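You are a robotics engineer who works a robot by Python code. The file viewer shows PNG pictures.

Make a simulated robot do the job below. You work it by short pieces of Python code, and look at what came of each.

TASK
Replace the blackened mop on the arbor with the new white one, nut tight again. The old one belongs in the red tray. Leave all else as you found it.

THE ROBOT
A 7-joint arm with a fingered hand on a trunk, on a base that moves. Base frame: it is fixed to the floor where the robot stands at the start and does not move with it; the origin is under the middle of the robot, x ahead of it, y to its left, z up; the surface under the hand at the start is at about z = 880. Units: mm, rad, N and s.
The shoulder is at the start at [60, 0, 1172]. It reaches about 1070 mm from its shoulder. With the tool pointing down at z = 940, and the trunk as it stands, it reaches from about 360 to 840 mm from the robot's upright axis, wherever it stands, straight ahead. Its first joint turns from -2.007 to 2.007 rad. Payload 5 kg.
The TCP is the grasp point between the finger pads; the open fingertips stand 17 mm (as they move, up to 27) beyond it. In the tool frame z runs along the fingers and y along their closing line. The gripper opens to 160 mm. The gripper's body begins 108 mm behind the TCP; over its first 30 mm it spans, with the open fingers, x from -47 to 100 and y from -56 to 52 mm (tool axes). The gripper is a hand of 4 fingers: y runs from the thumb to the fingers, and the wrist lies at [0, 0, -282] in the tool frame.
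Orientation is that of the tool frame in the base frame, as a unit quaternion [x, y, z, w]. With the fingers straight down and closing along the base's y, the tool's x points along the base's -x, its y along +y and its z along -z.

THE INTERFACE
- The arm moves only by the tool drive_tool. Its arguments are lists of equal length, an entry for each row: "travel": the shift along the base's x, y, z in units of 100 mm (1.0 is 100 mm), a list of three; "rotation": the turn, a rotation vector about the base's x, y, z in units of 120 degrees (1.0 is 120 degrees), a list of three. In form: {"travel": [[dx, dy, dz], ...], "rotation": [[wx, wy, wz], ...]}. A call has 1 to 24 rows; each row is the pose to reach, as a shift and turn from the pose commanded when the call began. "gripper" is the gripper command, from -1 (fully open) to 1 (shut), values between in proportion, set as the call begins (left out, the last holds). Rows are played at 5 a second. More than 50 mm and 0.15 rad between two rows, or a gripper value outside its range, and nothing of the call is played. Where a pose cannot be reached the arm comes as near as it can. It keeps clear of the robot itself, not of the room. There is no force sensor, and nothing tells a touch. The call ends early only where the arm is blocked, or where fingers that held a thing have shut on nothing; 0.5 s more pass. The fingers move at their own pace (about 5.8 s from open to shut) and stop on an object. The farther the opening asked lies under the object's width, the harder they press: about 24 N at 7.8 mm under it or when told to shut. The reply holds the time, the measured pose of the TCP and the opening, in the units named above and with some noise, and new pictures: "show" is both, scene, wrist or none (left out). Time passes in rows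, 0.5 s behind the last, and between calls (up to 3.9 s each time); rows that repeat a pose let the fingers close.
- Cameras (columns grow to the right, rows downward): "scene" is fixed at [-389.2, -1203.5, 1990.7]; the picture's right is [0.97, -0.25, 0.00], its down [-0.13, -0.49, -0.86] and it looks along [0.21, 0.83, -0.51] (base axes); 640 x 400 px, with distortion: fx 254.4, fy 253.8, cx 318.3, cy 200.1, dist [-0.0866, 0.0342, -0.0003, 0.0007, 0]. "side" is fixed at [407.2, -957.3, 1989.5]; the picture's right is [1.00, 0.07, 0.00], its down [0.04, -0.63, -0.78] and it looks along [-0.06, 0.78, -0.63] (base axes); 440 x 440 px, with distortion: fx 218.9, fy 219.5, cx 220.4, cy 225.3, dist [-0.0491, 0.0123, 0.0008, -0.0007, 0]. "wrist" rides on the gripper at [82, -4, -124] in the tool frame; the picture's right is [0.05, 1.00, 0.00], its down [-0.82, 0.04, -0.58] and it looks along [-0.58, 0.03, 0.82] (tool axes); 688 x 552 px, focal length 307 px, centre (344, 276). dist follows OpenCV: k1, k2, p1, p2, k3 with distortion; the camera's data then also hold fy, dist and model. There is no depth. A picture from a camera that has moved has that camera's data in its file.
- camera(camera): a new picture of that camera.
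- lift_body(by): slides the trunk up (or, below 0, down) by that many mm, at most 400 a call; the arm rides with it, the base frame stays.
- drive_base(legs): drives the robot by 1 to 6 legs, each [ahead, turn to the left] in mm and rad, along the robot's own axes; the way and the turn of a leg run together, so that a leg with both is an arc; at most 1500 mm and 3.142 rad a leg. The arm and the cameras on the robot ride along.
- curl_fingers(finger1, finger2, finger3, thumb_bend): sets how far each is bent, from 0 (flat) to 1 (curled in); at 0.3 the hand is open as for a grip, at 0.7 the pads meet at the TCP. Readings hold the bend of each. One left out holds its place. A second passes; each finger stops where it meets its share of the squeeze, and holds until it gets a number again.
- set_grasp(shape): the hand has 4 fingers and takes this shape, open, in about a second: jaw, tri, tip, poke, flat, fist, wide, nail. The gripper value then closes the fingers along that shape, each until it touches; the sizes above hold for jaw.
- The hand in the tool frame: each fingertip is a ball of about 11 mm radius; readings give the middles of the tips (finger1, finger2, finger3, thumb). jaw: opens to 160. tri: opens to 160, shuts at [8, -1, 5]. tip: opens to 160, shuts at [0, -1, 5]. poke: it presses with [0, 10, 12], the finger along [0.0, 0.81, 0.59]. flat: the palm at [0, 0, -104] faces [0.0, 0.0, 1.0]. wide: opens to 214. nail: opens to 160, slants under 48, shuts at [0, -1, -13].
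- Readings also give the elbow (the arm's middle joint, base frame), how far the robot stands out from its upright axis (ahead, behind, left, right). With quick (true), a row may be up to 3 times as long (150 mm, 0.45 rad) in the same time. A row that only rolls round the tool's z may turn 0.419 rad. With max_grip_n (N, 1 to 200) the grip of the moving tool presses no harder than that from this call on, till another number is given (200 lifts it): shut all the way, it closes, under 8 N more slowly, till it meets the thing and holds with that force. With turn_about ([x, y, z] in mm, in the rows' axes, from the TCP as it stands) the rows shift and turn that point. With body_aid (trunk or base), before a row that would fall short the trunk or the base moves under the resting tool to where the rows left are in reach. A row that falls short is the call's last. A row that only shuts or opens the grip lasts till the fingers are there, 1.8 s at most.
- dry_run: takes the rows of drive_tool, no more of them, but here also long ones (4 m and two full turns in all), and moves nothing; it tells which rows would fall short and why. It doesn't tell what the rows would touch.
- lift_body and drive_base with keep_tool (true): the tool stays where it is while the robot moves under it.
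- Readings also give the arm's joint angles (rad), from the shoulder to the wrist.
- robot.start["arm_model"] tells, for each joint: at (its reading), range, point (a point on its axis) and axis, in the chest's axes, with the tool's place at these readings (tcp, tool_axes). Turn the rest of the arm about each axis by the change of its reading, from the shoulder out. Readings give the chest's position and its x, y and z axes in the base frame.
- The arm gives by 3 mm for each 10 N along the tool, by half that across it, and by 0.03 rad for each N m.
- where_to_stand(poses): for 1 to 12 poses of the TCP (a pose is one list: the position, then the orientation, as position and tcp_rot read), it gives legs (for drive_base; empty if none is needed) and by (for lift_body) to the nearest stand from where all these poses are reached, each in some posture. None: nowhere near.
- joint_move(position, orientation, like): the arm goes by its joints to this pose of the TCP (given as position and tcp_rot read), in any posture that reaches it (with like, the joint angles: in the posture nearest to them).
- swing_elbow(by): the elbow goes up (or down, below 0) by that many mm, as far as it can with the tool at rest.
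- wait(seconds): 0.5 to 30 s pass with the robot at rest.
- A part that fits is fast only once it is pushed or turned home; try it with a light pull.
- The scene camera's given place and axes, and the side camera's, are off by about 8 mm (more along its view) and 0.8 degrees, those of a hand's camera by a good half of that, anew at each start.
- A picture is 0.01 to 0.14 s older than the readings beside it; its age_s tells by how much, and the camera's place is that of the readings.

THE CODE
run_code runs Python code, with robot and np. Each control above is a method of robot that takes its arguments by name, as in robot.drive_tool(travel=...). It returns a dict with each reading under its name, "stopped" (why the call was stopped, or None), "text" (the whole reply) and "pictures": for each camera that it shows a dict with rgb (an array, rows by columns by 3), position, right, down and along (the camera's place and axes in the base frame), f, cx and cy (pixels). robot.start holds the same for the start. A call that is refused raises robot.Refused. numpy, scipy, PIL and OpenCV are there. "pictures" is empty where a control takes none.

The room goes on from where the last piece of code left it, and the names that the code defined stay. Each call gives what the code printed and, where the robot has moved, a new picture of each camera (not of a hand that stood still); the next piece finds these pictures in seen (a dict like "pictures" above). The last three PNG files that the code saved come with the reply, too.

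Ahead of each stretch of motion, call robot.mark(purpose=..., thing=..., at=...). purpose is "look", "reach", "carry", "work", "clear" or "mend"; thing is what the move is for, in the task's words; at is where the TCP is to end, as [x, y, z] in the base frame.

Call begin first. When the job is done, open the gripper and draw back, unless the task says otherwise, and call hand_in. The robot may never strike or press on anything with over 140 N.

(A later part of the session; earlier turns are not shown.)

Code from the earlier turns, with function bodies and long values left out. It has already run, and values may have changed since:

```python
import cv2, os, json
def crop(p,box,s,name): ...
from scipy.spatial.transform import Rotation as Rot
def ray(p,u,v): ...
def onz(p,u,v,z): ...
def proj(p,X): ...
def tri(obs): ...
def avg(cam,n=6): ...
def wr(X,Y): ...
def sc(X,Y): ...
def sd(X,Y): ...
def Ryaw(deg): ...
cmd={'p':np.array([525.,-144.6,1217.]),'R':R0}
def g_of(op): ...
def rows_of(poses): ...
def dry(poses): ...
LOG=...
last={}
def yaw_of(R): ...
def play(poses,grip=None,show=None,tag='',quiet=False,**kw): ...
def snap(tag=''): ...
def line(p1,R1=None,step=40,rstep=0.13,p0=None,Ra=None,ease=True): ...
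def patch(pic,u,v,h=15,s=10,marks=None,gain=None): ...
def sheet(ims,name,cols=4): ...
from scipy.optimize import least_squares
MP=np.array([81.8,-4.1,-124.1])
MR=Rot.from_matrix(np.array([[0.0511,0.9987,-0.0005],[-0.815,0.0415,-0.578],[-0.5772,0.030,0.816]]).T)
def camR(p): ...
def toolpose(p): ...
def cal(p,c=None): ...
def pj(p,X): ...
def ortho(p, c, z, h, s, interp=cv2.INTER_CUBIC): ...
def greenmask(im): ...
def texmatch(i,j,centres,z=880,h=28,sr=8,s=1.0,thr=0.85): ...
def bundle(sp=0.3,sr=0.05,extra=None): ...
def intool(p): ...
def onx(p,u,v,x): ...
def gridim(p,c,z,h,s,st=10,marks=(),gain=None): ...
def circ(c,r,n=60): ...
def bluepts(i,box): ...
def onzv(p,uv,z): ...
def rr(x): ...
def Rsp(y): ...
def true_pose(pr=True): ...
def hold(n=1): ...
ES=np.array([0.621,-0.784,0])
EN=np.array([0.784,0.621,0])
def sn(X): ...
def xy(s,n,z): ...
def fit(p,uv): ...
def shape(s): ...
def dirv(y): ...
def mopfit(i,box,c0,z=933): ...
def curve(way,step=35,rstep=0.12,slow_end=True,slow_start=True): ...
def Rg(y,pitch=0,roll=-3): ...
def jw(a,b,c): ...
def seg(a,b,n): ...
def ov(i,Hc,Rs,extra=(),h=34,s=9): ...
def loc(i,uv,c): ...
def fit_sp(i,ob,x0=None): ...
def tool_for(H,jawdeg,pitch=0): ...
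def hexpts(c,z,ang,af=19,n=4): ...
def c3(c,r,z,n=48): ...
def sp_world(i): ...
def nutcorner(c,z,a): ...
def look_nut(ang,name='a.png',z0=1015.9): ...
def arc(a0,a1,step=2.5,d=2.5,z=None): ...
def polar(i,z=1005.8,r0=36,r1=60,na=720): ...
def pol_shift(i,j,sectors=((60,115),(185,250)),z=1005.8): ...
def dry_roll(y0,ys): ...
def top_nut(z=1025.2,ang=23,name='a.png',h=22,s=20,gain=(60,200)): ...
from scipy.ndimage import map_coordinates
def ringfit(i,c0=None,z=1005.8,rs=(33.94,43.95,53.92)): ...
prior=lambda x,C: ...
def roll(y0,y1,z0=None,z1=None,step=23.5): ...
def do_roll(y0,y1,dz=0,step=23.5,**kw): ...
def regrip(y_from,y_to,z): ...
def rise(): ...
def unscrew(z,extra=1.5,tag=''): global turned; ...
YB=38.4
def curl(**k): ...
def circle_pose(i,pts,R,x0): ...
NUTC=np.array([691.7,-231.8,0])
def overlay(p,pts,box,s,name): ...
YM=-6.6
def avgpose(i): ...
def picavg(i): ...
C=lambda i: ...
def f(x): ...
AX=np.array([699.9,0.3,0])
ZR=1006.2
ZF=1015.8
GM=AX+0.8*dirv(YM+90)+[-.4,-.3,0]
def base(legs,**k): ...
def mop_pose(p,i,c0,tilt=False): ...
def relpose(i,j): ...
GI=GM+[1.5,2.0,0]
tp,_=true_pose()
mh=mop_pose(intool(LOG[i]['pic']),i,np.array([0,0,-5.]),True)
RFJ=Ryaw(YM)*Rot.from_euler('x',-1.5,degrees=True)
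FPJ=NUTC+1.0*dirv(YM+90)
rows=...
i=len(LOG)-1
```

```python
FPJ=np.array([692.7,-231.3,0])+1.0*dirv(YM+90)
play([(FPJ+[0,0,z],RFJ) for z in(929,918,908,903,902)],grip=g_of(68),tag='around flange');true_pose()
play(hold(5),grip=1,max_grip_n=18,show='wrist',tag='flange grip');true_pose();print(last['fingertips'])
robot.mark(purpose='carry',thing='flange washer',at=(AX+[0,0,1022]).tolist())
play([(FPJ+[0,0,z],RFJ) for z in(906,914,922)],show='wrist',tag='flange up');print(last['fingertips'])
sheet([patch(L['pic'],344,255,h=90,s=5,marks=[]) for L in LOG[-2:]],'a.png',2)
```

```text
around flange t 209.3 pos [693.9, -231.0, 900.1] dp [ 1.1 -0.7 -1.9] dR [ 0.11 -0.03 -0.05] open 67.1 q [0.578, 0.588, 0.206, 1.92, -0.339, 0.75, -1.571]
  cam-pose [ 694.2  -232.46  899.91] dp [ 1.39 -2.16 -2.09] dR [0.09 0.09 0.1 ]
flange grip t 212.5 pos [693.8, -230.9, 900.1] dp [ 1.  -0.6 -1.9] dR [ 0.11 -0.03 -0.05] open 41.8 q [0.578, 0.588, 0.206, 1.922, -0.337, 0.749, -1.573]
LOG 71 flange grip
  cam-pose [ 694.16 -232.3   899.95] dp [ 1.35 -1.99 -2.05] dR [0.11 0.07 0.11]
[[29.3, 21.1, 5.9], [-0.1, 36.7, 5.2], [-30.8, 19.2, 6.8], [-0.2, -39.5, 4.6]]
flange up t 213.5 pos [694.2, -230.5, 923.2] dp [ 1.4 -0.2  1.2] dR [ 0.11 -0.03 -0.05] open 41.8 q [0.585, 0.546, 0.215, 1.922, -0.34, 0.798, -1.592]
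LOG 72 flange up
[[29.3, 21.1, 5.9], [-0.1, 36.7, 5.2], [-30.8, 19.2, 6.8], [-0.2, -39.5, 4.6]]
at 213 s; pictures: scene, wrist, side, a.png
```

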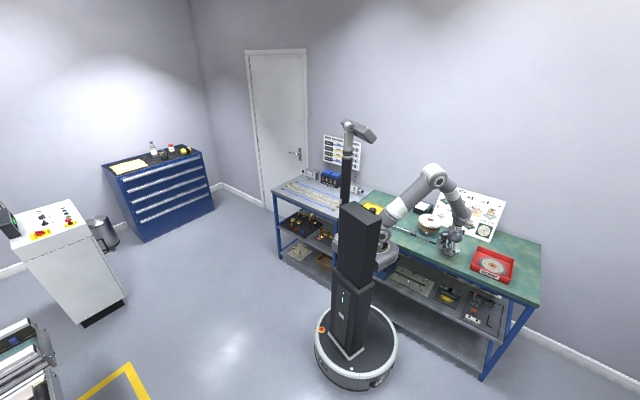

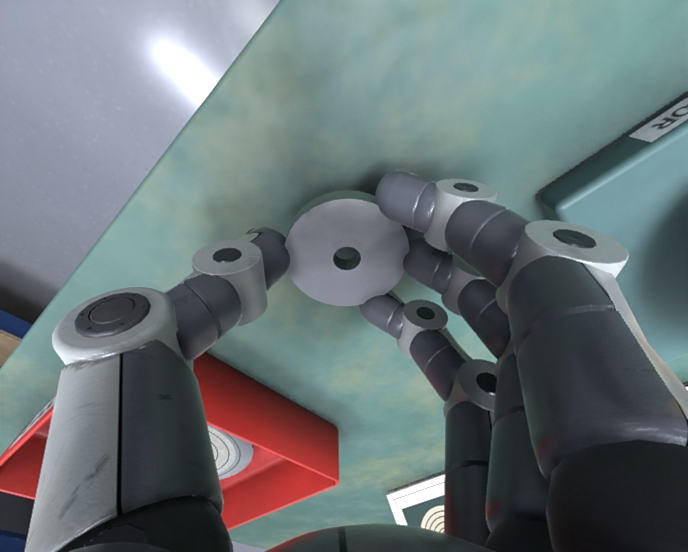

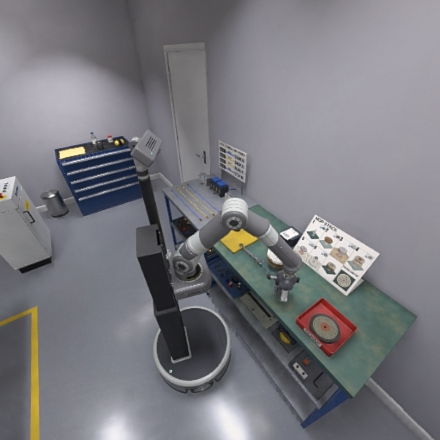

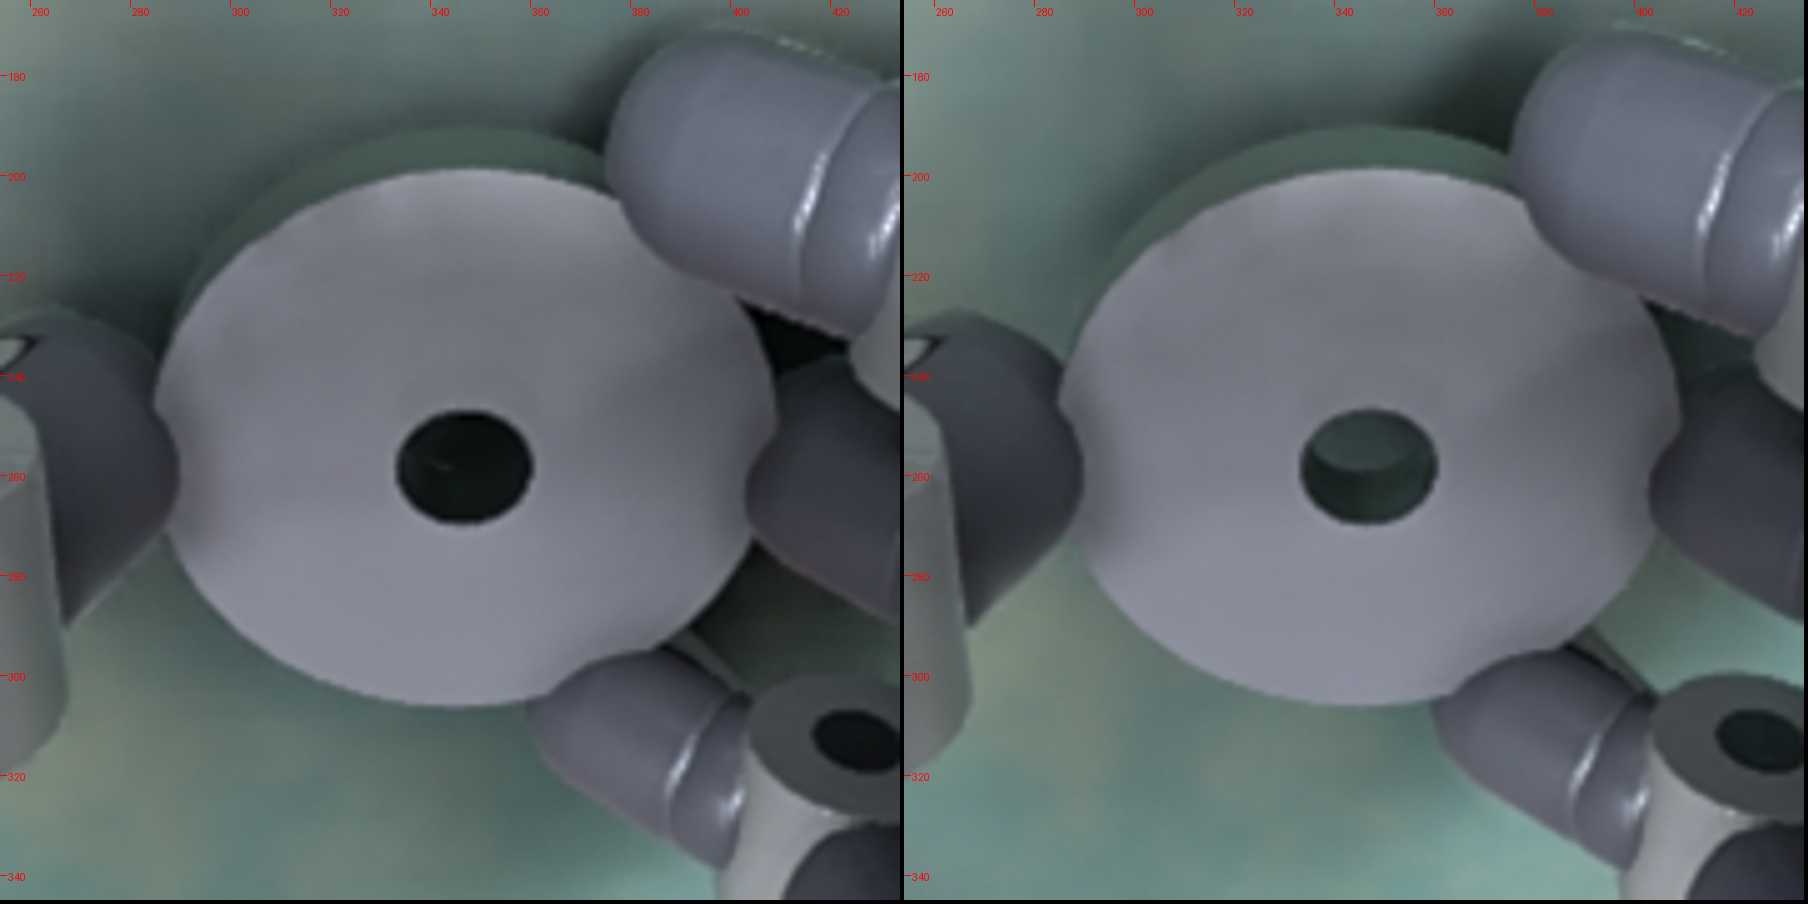

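```python
def edge_circle(i,c0,R,tiltdeg=0,angs=None,w=2.5):
    q=intool(LOG[i]['pic']);g=LOG[i]['pic']['rgb'].astype(float);g=g[...,2]*1.5-g[...,1]*.5
    Rt=Rot.from_euler('x',tiltdeg,degrees=True);pts=[]
    for a in np.radians(angs):
        rr_=np.arange(R-w,R+w,.05);uv=pj(q,np.array(c0)+Rt.apply(np.c_[rr_*np.cos(a),rr_*np.sin(a),0*rr_]))
        pr=map_coordinates(g,[uv[:,1]-.5,uv[:,0]-.5],order=3);pts.append(uv[np.argmin(np.gradient(pr))])
    pts=np.array(pts);n=Rt.apply([0,0,1]);d=np.outer((pts[:,0]-q['cx'])/q['f'],q['right'])+np.outer((pts[:,1]-q['cy'])/q['f'],q['down'])+q['along']
    s=least_squares(lambda x:np.linalg.norm(q['position']+d*(((x-q['position'])@n)/(d@n))[:,None]-x,axis=1)-R,c0,loss='cauchy',f_scale=.2);return s.x,np.median(np.abs(s.fun))
FH,e=edge_circle(72,[0,0,0],29.1,1.5,list(range(-75,20,5))+list(range(170,245,5))+[72,76,80]);print('flange in tool',FH,e)
q=intool(LOG[69]['pic']);m69=mop_pose(q,69,np.array([0,-1,45.]))
patch(LOG[69]['pic'],*pj(q,m69-[0,0,26]),h=20,s=14).save('b.png')
GF2=AX-RFJ.apply(FH)*[1,1,0]+[-.5,0,0]
rows=curve([(FPJ+[0,0,985],None),([695,-190,1052],None),([699,-50,1072],None),(GF2+[0,0,1056],None)],step=32)
play(rows,show='wrist',tag='flange over stud');true_pose()
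i=len(LOG)-1;m=mop_pose(C(i),i,AX+[0,0,ZR]);tp,tR=avgpose(i);print('flange - mop centre',tp+tR.apply(FH)-m)
```

```text
flange in tool [0.39 0.08 0.18] 0.04747578446880496
mop [ 0.53 -2.44 45.81] [] 3794 0.054
flange over stud t 216.6 pos [701.2, -0.2, 1055.4] dp [ 1.4 -0.4 -0.6] dR [0.13 0.31 0.07] open 41.7 q [0.23, 0.464, 0.321, 1.66, -0.468, 1.215, -1.293]
LOG 73 flange over stud
  cam-pose [ 700.3    -0.44 1054.39] dp [ 0.53 -0.61 -1.61] dR [0.07 0.32 0.07]
mop [ 701.05    0.14 1005.37] [] 2771 0.053
flange - mop centre [-0.68 -0.33 49.35]
at 217 s; pictures: scene, wrist, side, b.png
```

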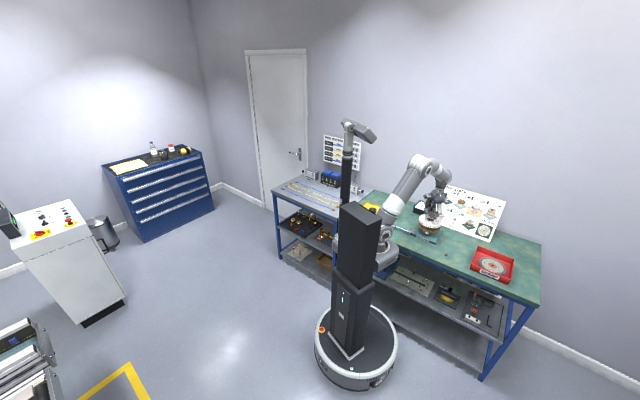

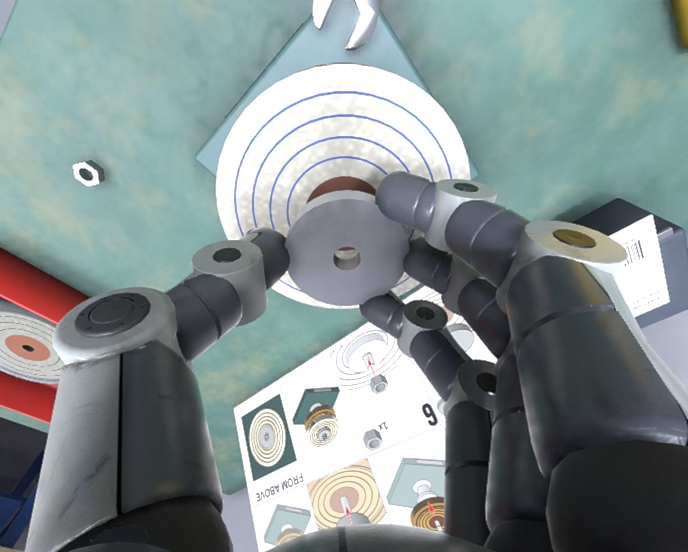

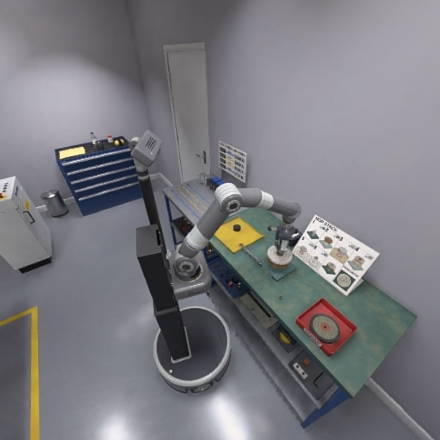

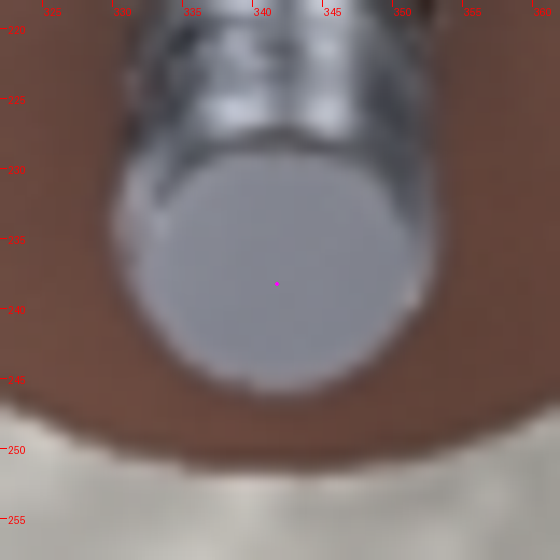

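```python
GF2=GF2+[0.2,0.3,0]
play([(GF2+[0,0,z],RFJ) for z in(1051,1046,1043,1040,1037,1034)],show='wrist',tag='flange entering');tp,_=true_pose()
i=len(LOG)-1;FH2,e=edge_circle(i,FH,29.1,1.5,list(range(-75,20,5))+list(range(170,245,5))+[72,76,80]);print(FH2,e)
if (tp[2]+last['position'][2])/2<1036:
    play([(GF2+[0,0,z],RFJ) for z in(1030,1026,1023,1022)],show='wrist',tag='flange low');true_pose()
sheet([patch(L['pic'],344,255,h=90,s=5,marks=[]) for L in LOG[-2:]],'a.png',2)
```

```text
flange entering t 218.1 pos [701.3, 0.1, 1033.9] dp [ 1.3 -0.4 -0.1] dR [0.13 0.31 0.07] open 41.7 q [0.227, 0.49, 0.316, 1.681, -0.461, 1.159, -1.271]
LOG 74 flange entering
  cam-pose [ 701.46   -0.47 1032.36] dp [ 1.48 -0.93 -1.64] dR [0.1  0.34 0.02]
[0.68 0.09 1.17] 0.23797423038079302
flange low t 219.1 pos [700.3, 1.0, 1023.4] dp [0.3 0.5 1.4] dR [0.13 0.31 0.07] open 42.0 q [0.223, 0.504, 0.314, 1.689, -0.459, 1.131, -1.255]
LOG 75 flange low
  cam-pose [ 701.05   -0.37 1022.39] dp [ 1.07 -0.84  0.39] dR [-0.05  0.25 -0.04]
at 219 s; pictures: scene, wrist, side, a.png
```

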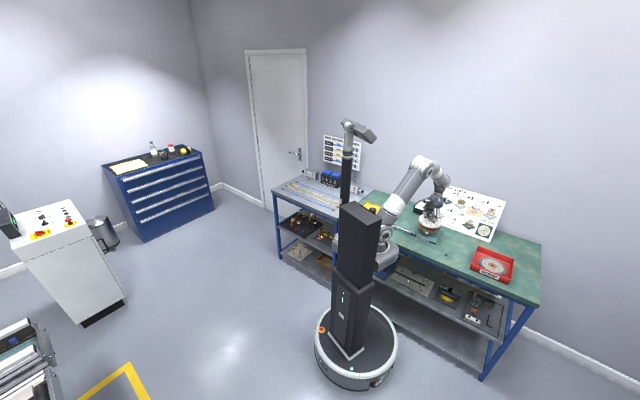

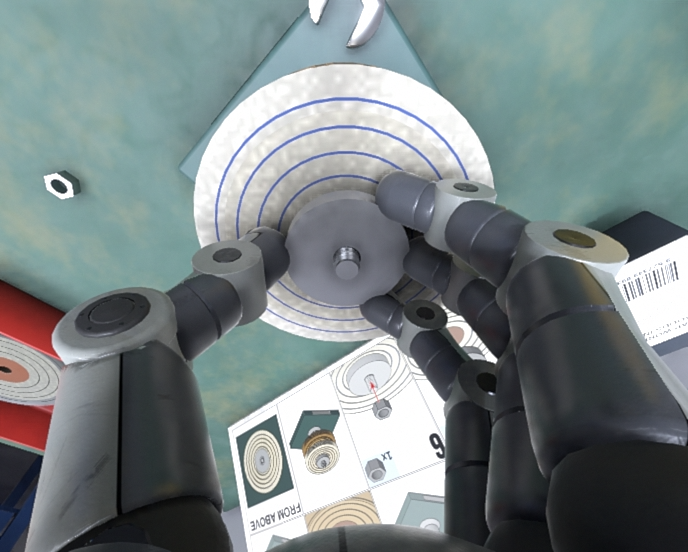

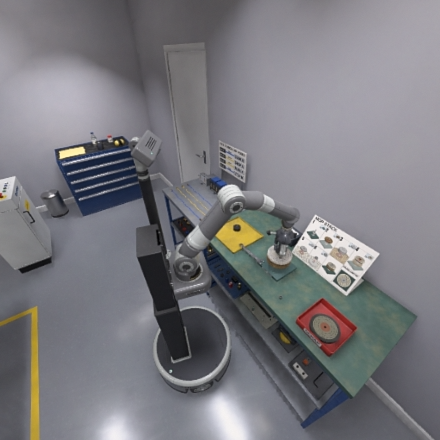

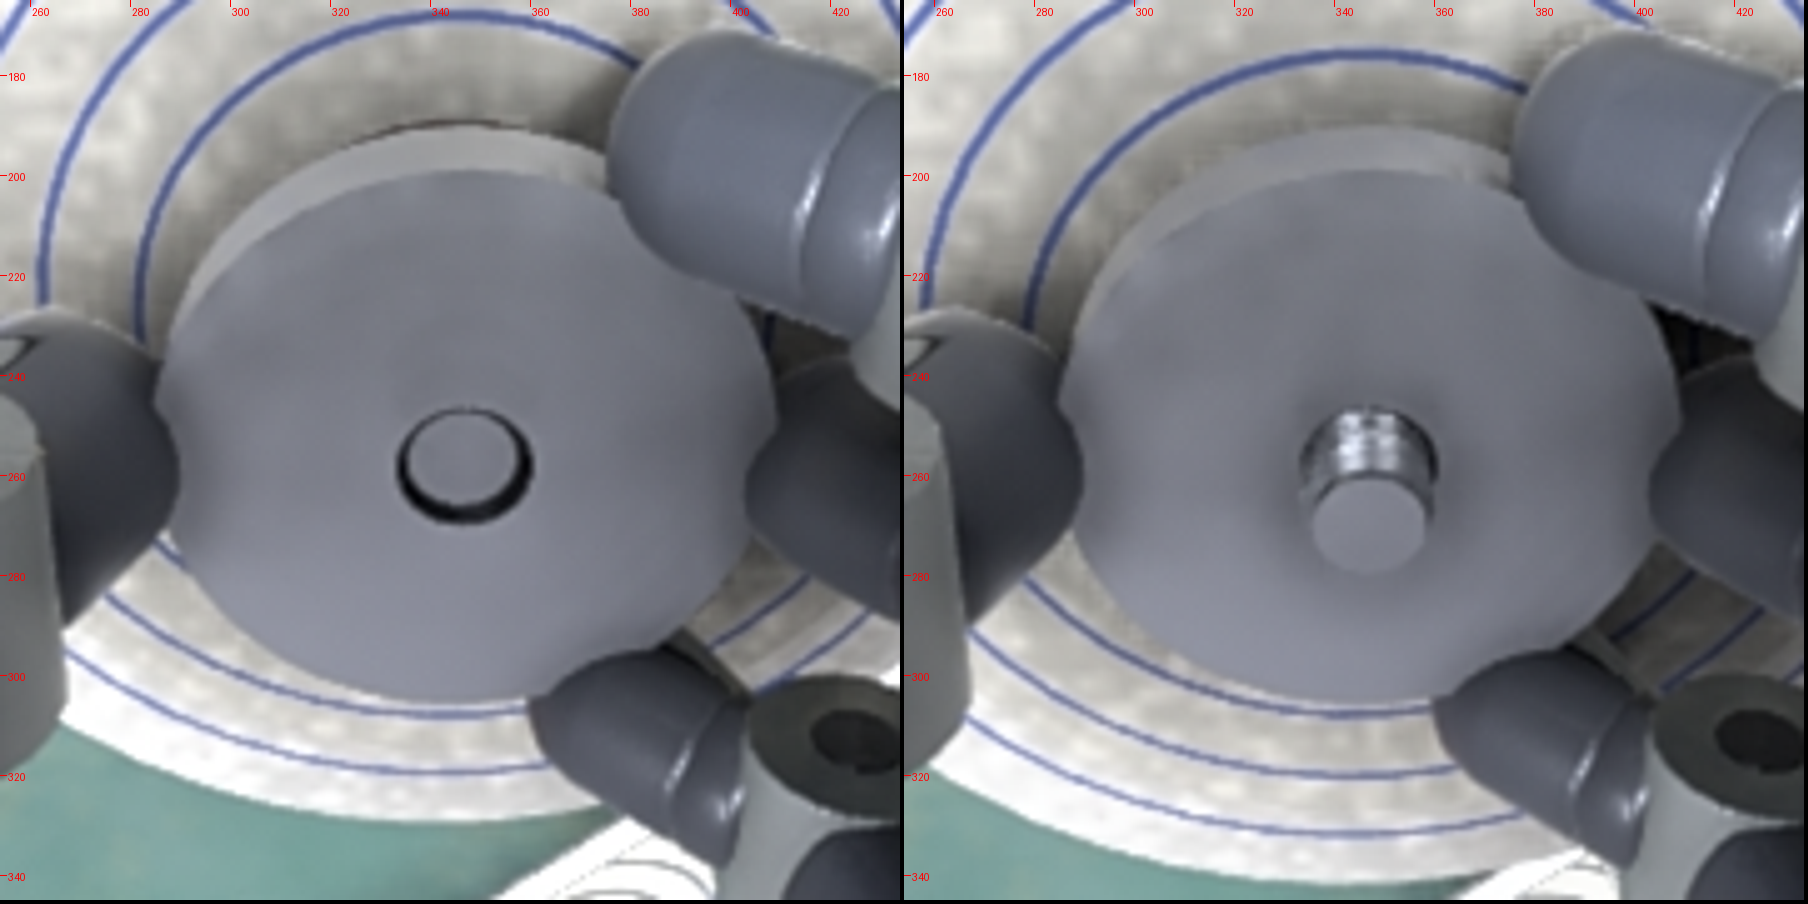

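```python
robot.mark(purpose='clear',thing='flange washer',at=(GF2+[0,0,1064]).tolist())
play(hold(),grip=g_of(70),max_grip_n=200,tag='let go')
play([(GF2+[0,0,z],Ryaw(YM+k)) for k,z in((0,1030),(3,1048),(7,1064))],show='wrist',tag='flange on')
robot.mark(purpose='reach',thing='nut',at=(NUTC+[0,0,880]).tolist())
shape('nail')
NP=NUTC+1.0*dirv(YB+90)+[-.6,.3,0]
rows=curve([(xy(570,20,1064),Ryaw(15)),(xy(660,-55,1030),Ryaw(YB)),(xy(688,-60,960),None),(NP+[0,0,908],None)],step=28)
play(rows,grip=g_of(31),show='wrist',tag='over nut2');true_pose();print(last['fingertips'])
i=len(LOG)-1
sheet([gridim(C(i-1),AX,ZF,40,9,marks=circ(AX,29.1)),gridim(C(i),NUTC,891,20,18,marks=hexpts(NUTC,891,38.4,n=2))],'a.png',2)
```

```text
let go t 220.7 pos [700.1, 0.5, 1022.9] dp [0.1 0.  0.9] dR [-0.22  0.33  0.07] open 81.5 q [0.223, 0.504, 0.312, 1.689, -0.461, 1.131, -1.255]
flange on t 221.8 pos [701.1, -0.8, 1064.9] dp [ 1.1 -1.3  0.9] dR [ 0.23 -0.11  0.06] open 68.7 q [0.227, 0.459, 0.332, 1.644, -0.51, 1.25, -1.401]
LOG 76 flange on
nail [701.2, -1.0, 1064.4] 158.8 [[30.6, 119.0, -8.9], [-0.3, 89.7, 5.7], [-30.1, 117.6, -8.9], [0.1, -91.2, 4.6]] None
over nut2 t 226.2 pos [691.2, -230.7, 907.4] dp [ 0.7  0.  -0.6] dR [-0.15  0.07  0.03] open 30.6 q [0.656, 0.586, 0.323, 1.925, -0.492, 0.789, -2.234]
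LOG 77 over nut2
  cam-pose [ 689.53 -230.59  907.7 ] dp [-0.95  0.13 -0.3 ] dR [-0.14  0.24 -0.  ]
[[30.0, 125.2, -15.5], [0.1, 26.4, -11.2], [-29.5, 121.1, -11.1], [-1.0, -28.8, -14.0]]
at 226 s; pictures: scene, wrist, side, a.png
```

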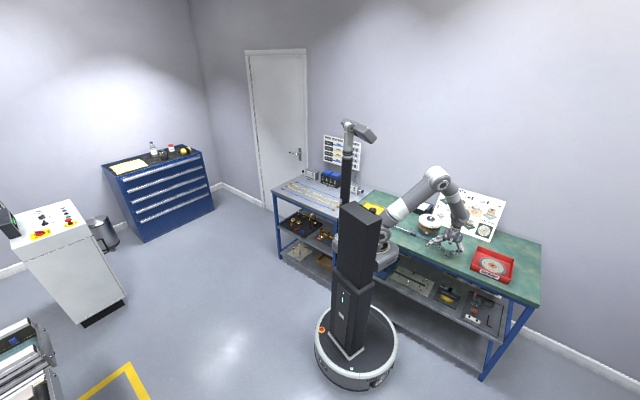

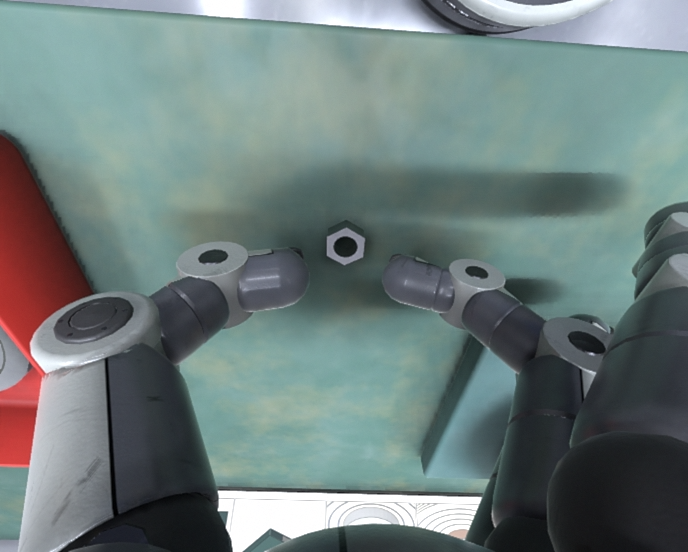

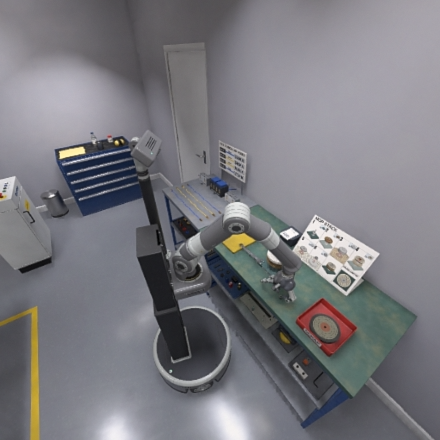

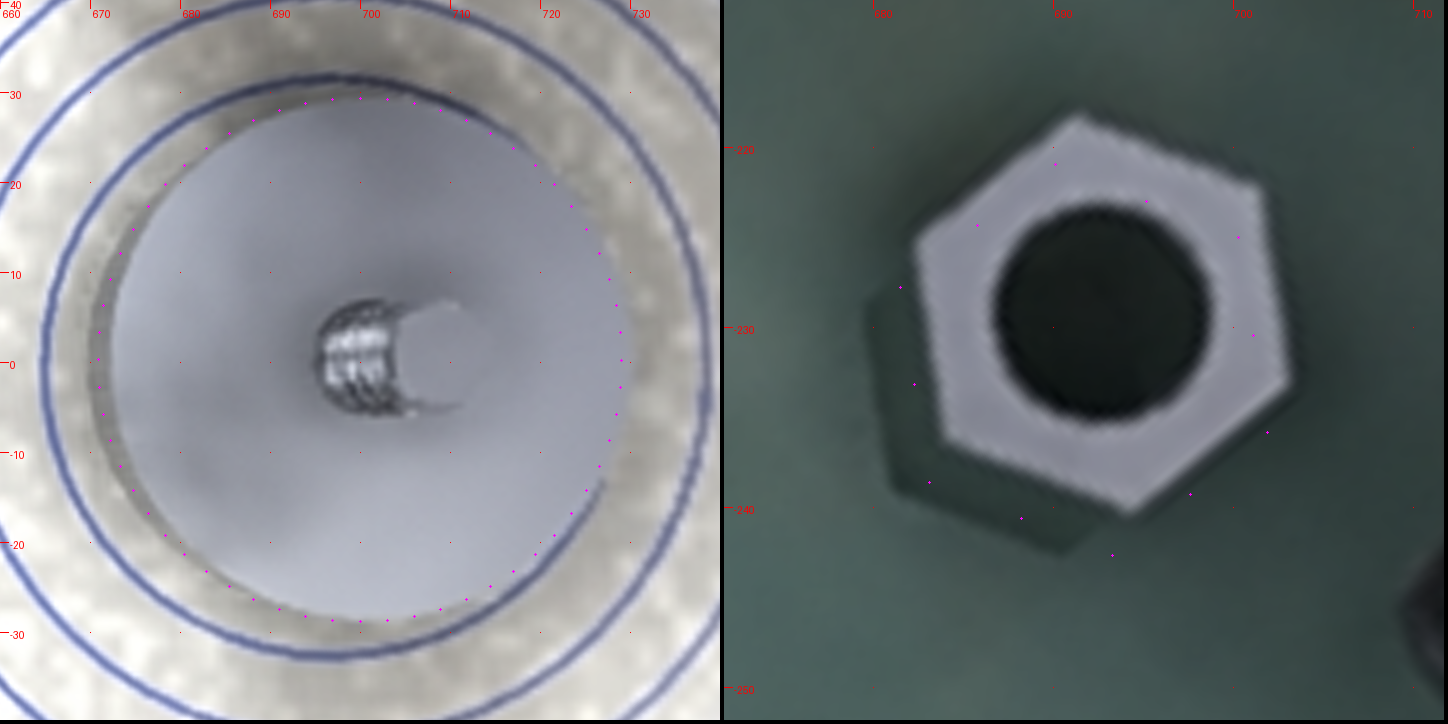

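```python
NP=NP+2.4*dirv(YB)+0.3*dirv(YB+90)
play([(NP+[0,0,z],cmd['R']) for z in(903,895,887,882,879.5)],show='wrist',tag='at nut2');true_pose();print(last['fingertips'])
play(hold(3),grip=1,max_grip_n=6,show='wrist',tag='nut pinch');true_pose();print(last['fingertips'])
robot.mark(purpose='carry',thing='nut',at=(AX+[0,0,1020]).tolist())
play([(NP+[0,0,z],cmd['R']) for z in(884,892,900)],show='wrist',tag='nut lift');true_pose();print(last['fingertips'])
sheet([patch(L['pic'],344,275,h=50,s=6,marks=[],gain=99) for L in LOG[-3:]],'a.png',3)
```

```text
at nut2 t 227.6 pos [692.3, -230.1, 879.2] dp [ 0.1 -1.1 -0.3] dR [-0.15  0.07  0.03] open 30.6 q [0.637, 0.644, 0.304, 1.92, -0.503, 0.728, -2.192]
LOG 78 at nut2
  cam-pose [ 692.32 -229.58  878.56] dp [ 0.15 -0.59 -0.94] dR [-0.19  0.16 -0.  ]
[[30.0, 125.2, -15.5], [0.1, 26.4, -11.2], [-30.1, 124.3, -15.2], [-1.0, -28.8, -14.0]]
nut pinch t 229.5 pos [692.2, -229.1, 882.5] dp [ 0.  -0.1  3. ] dR [0.43 0.51 0.03] open 12.6 q [0.649, 0.644, 0.314, 1.915, -0.494, 0.744, -2.213]
LOG 79 nut pinch
  cam-pose [ 692.4  -227.65  882.99] dp [0.23 1.34 3.49] dR [0.45 0.61 0.04]
[[29.6, 111.0, -5.0], [1.0, 15.6, -11.6], [-30.2, 111.9, -4.5], [0.0, -20.9, -14.7]]
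nut lift t 230.6 pos [691.6, -229.2, 900.4] dp [-0.6 -0.2  0.4] dR [-0.08  0.22 -0.12] open 11.3 q [0.651, 0.602, 0.319, 1.922, -0.497, 0.773, -2.218]
LOG 80 nut lift
  cam-pose [ 692.24 -229.11  898.8 ] dp [ 0.06 -0.12 -1.2 ] dR [-0.19  0.12 -0.03]
[[30.3, 97.6, 3.6], [1.0, 15.6, -11.6], [-29.3, 96.4, 3.1], [-0.2, -20.5, -14.2]]
at 231 s; pictures: scene, wrist, side, a.png
```

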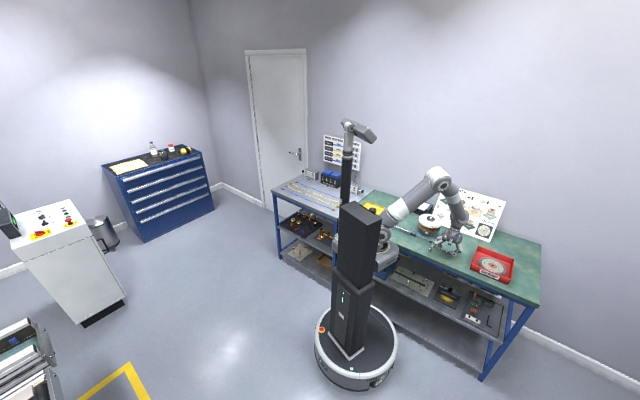

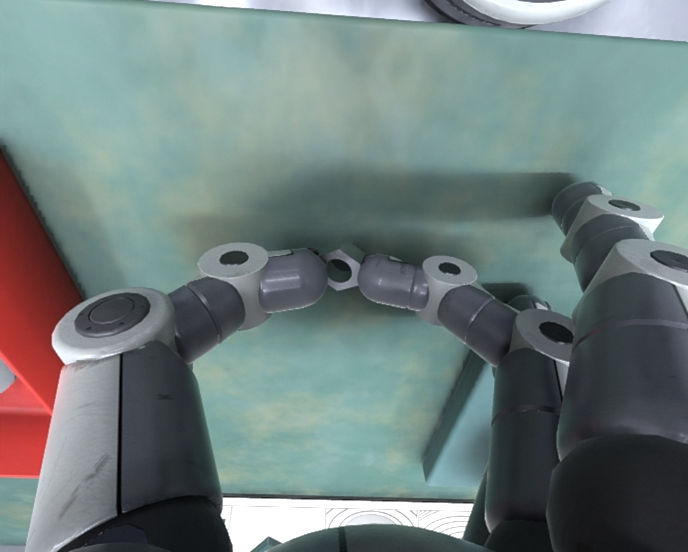

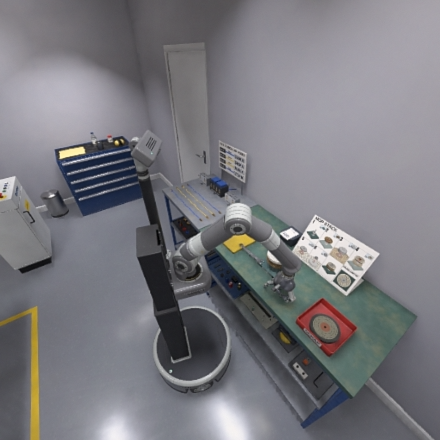

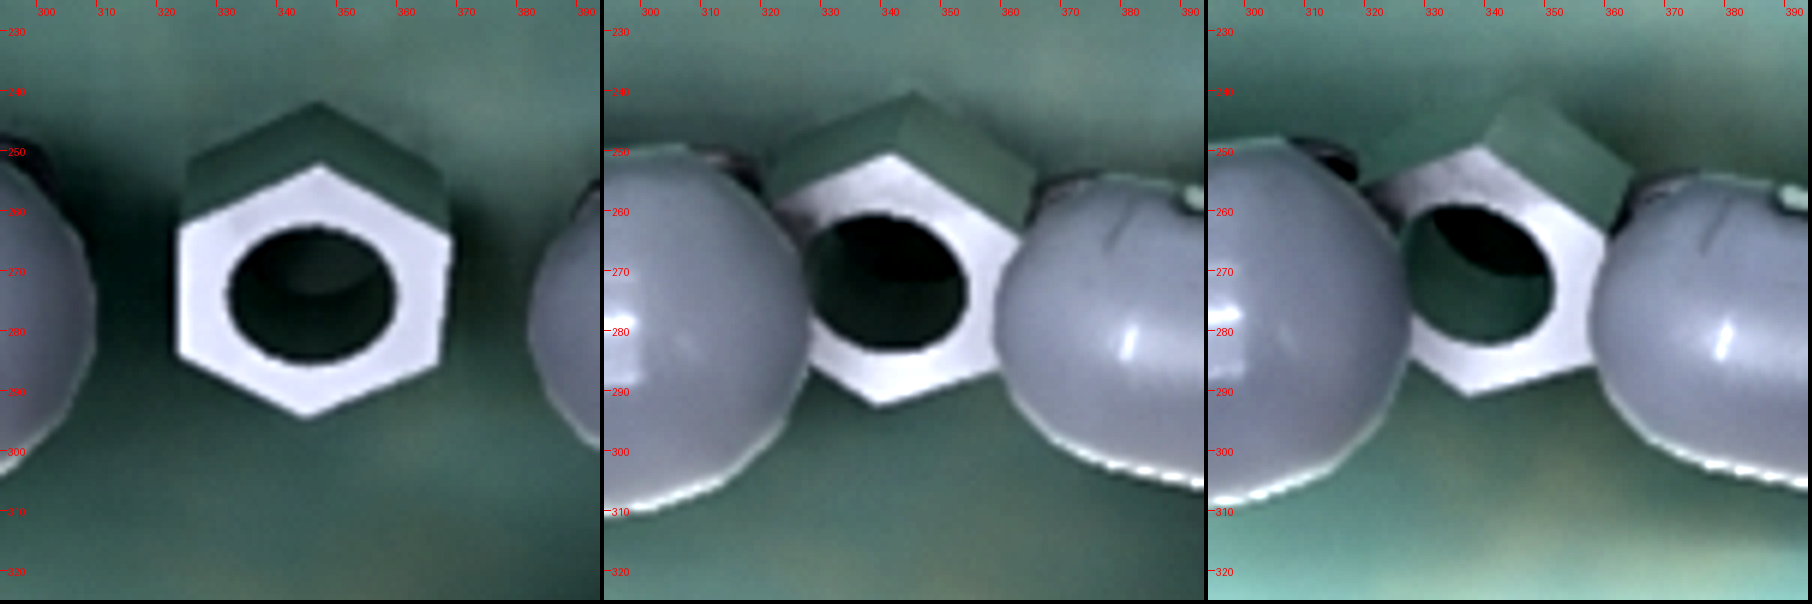

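```python
robot.mark(purpose='mend',thing='nut',at=(NP+[0,0,879]).tolist())
curl(finger1=0.0,finger3=0.0)
play([(NP+[0,0,z],cmd['R']) for z in(895,888,884,882)],tag='down');true_pose()
RN=Ryaw(YB)*Rot.from_euler('x',-5,degrees=True)
play(hold(),grip=g_of(30),show='wrist',tag='nut released');true_pose();print(last['fingertips'])
i=len(LOG)-1
sheet([patch(LOG[i]['pic'],344,275,h=50,s=6,marks=[],gain=99),gridim(C(i),NUTC,891,20,15,marks=[avgpose(i)[0]])],'a.png',2)
```

```text
curl [691.6, -229.1, 900.5] 117.7 [[30.2, 107.4, -2.0], [1.0, 15.6, -11.6], [-30.0, 108.8, -2.1], [-0.2, -20.5, -14.2]] [0.16, 0.73, 0.15, 0.56] None
down t 232.8 pos [693.2, -229.5, 883.5] dp [ 1.  -0.5  1.5] dR [ 0.1   0.4  -0.12] open 122.7 q [0.646, 0.639, 0.311, 1.916, -0.501, 0.742, -2.204]
  cam-pose [ 693.13 -228.32  883.06] dp [0.96 0.67 1.06] dR [ 0.05  0.26 -0.04]
nut released t 234.2 pos [692.6, -228.3, 883.1] dp [0.4 0.7 1.1] dR [-0.08  0.22 -0.12] open 30.2 q [0.641, 0.639, 0.307, 1.92, -0.504, 0.735, -2.194]
LOG 81 nut released
  cam-pose [ 692.8  -228.87  882.85] dp [0.63 0.12 0.85] dR [-0.13  0.22 -0.01]
[[30.3, 121.6, -11.9], [0.6, 25.3, -11.2], [-30.1, 123.9, -13.4], [0.2, -28.4, -14.5]]
at 234 s; pictures: scene, wrist, side, a.png
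```

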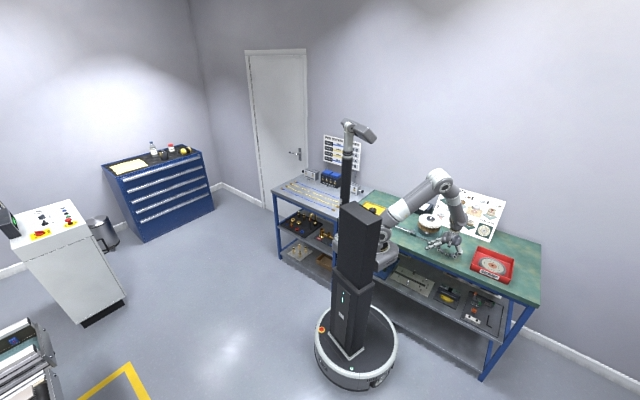

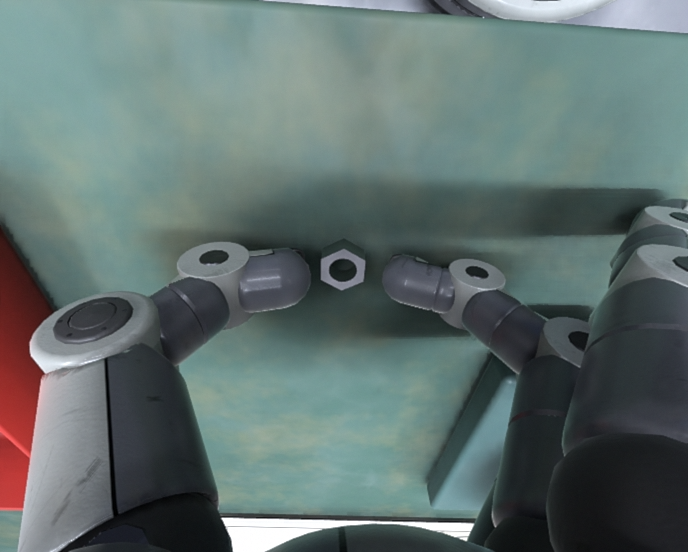

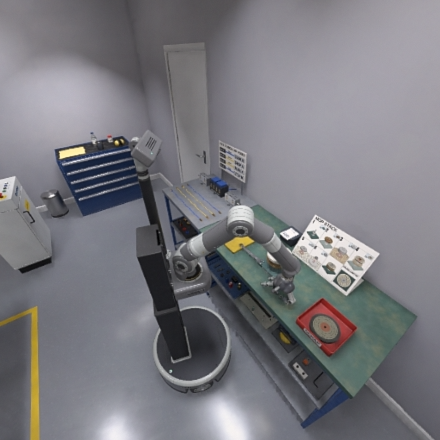

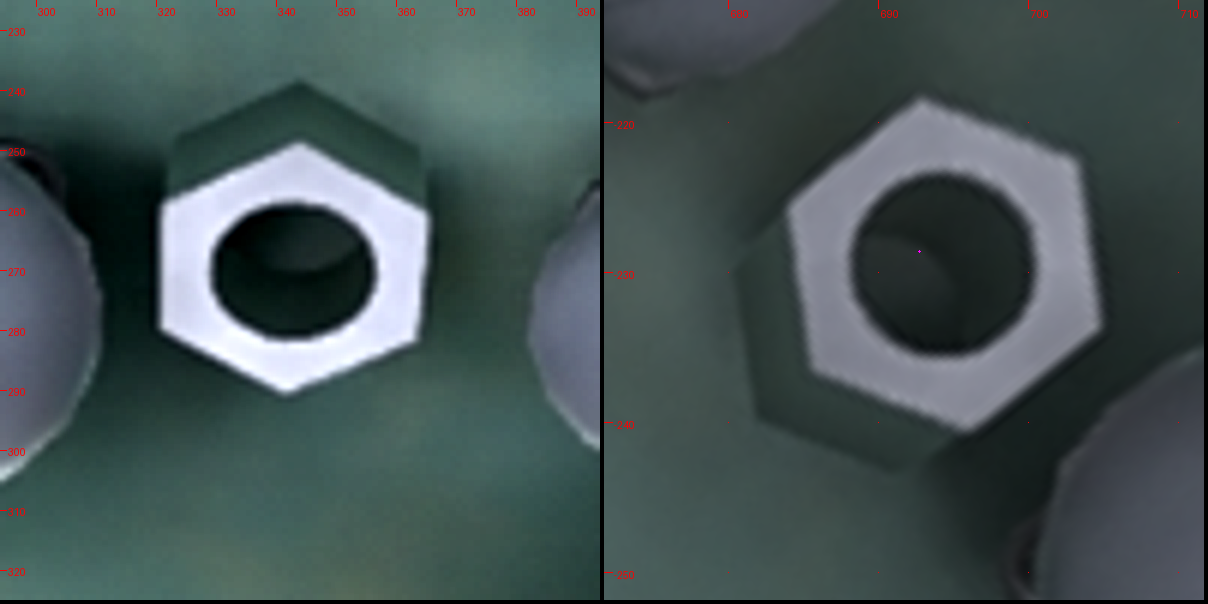

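```python
RN=Ryaw(YB)*Rot.from_euler('x',-5,degrees=True)
NP2=np.array([694.4,-229.5,0])+2.6*dirv(YB+90)-[.4,.3,0]
play([(NP2+[0,0,880],RN),(NP2+[0,0,877.3],RN)],show='wrist',tag='at nut3');true_pose();print(last['fingertips'])
play([(NP2+[0,0,877.3-0.02*k],RN) for k in range(1,3)],grip=1,max_grip_n=10,show='wrist',tag='nut pinch');true_pose();print(last['fingertips'])
robot.mark(purpose='carry',thing='nut',at=(AX+[0,0,1020]).tolist())
play([(NP2+[0,0,z],RN) for z in(884,892,900)],show='wrist',tag='nut lift');true_pose();print(last['fingertips'])
sheet([patch(L['pic'],344,275,h=50,s=6,marks=[],gain=99) for L in LOG[-3:]],'a.png',3)
```

```text
at nut3 t 235.1 pos [693.0, -227.0, 880.2] dp [0.6 0.8 2.9] dR [-0.3  -0.26 -0.08] open 30.6 q [0.705, 0.682, 0.354, 1.868, -0.466, 0.808, -2.299]
LOG 82 at nut3
  cam-pose [ 693.27 -228.79  878.73] dp [ 0.89 -1.03  1.43] dR [-0.62 -0.17 -0.05]
[[30.3, 121.6, -11.9], [0.6, 25.3, -11.2], [-30.1, 123.9, -13.4], [1.2, -27.2, -15.1]]
nut pinch t 236.8 pos [693.0, -226.6, 879.8] dp [0.6 1.2 2.5] dR [-0.44 -0.2   0.03] open 13.8 q [0.707, 0.682, 0.354, 1.866, -0.464, 0.81, -2.302]
LOG 83 nut pinch
  cam-pose [ 693.97 -228.58  878.23] dp [ 1.58 -0.82  0.97] dR [-0.33 -0.17 -0.05]
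[[30.1, 108.2, -1.9], [-0.2, 14.8, -12.4], [-29.9, 107.8, -1.8], [0.0, -22.4, -14.6]]
nut lift t 237.9 pos [692.7, -228.1, 901.4] dp [ 0.3 -0.3  1.4] dR [-0.26 -0.01  0.07] open 10.0 q [0.719, 0.641, 0.372, 1.868, -0.461, 0.859, -2.325]
LOG 84 nut lift
  cam-pose [ 692.13 -227.93  900.42] dp [-0.26 -0.17  0.42] dR [-0.31  0.08  0.05]
[[30.6, 93.4, 4.6], [0.2, 14.8, -11.5], [-30.3, 96.1, 4.2], [-0.1, -20.9, -14.0]]
at 238 s; pictures: scene, wrist, side, a.png
```

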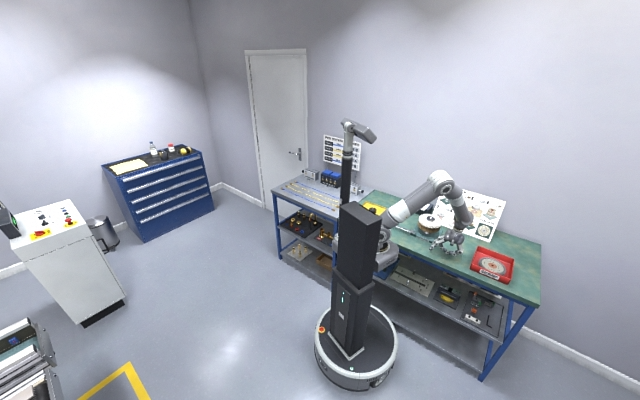

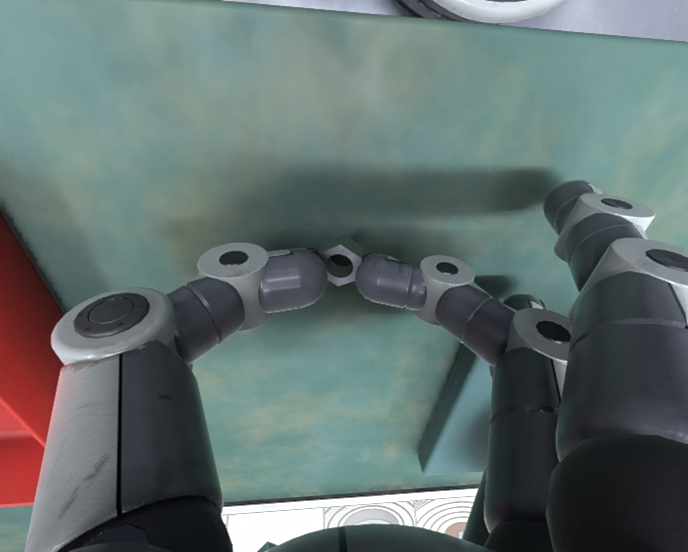

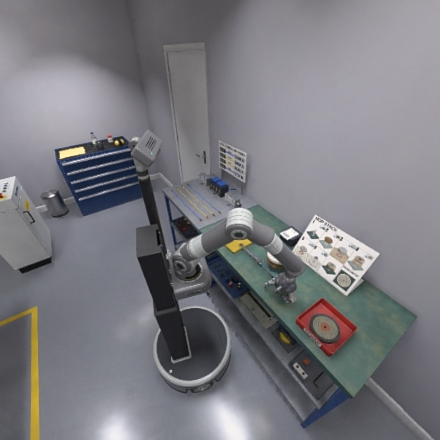

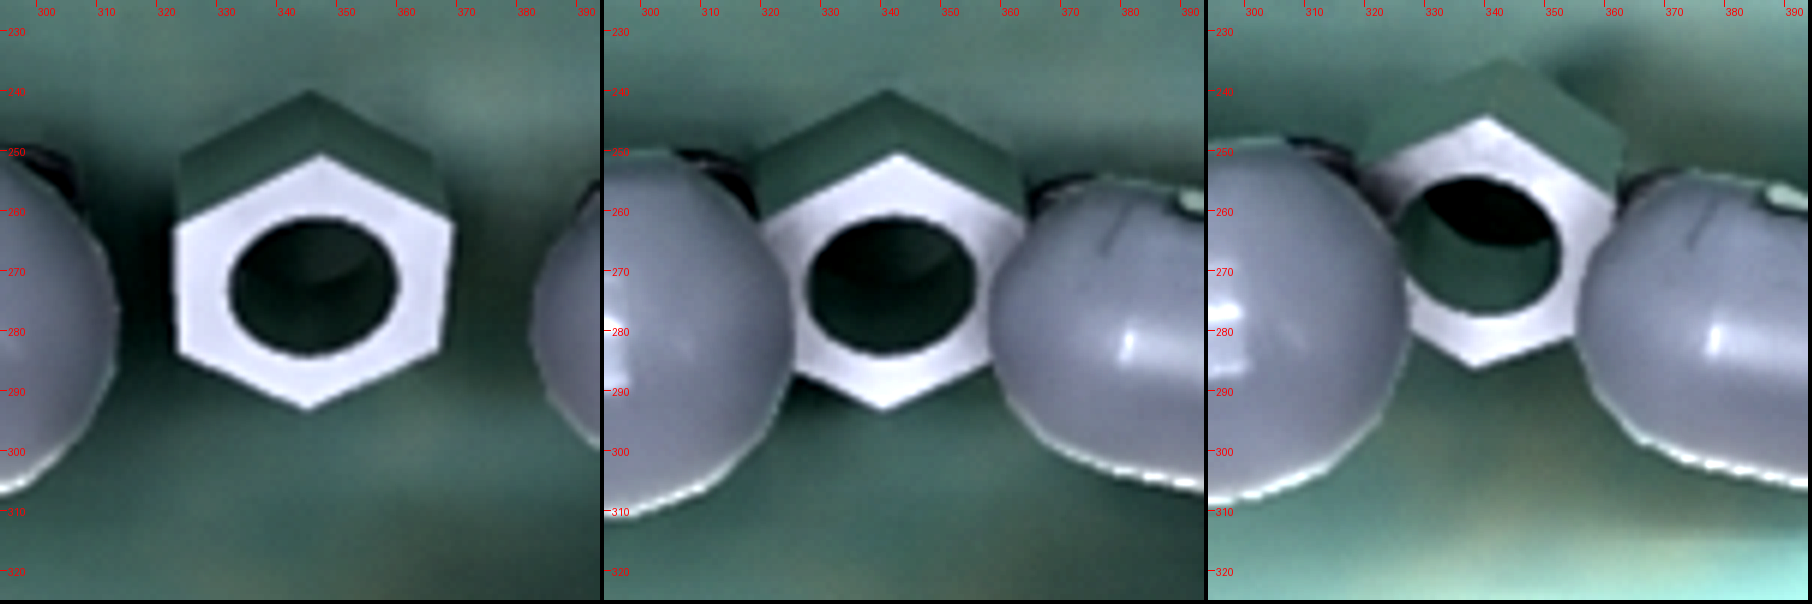

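```python
YC=80
RC=Ryaw(YC)*Rot.from_euler('x',11,degrees=True)
rows=curve([(xy(690,-58,960),None),(xy(672,-48,1050),Ryaw(52)*Rot.from_euler('x',0,degrees=True)),(xy(590,25,1078),Ryaw(68)*Rot.from_euler('x',6,degrees=True)),(AX+[0,0,1052],RC)],step=26)
for p_,R_ in rows:
    for t in([30,94,5],[-30,94,5]):
        w=p_+R_.apply(t)
        if w[2]-13<1035 and np.linalg.norm((w-AX)[:2])<92: print('near',w)
play(rows,show='wrist',tag='nut over stud');true_pose();print(last['fingertips'])
sheet([patch(L['pic'],341,260,h=32,s=14,marks=[],gain=99) for L in LOG[-2:]],'a.png',2)
```

```text
near [ 616.11   26.39 1041.81]
nut over stud t 241.6 pos [700.0, 0.0, 1052.0] dp [ 0.1 -0.3  0. ] dR [ 0.03  0.24 -0.27] open 8.8 q [0.389, 0.417, 0.585, 1.815, -0.73, 1.023, -2.449]
LOG 85 nut over stud
  cam-pose [ 700.     -0.16 1051.1 ] dp [ 0.1  -0.46 -0.9 ] dR [-0.04  0.24 -0.2 ]
[[30.6, 93.4, 4.6], [0.2, 14.2, -11.0], [-29.5, 94.5, 3.5], [-0.1, -20.9, -14.0]]
at 242 s; pictures: scene, wrist, side, a.png
```

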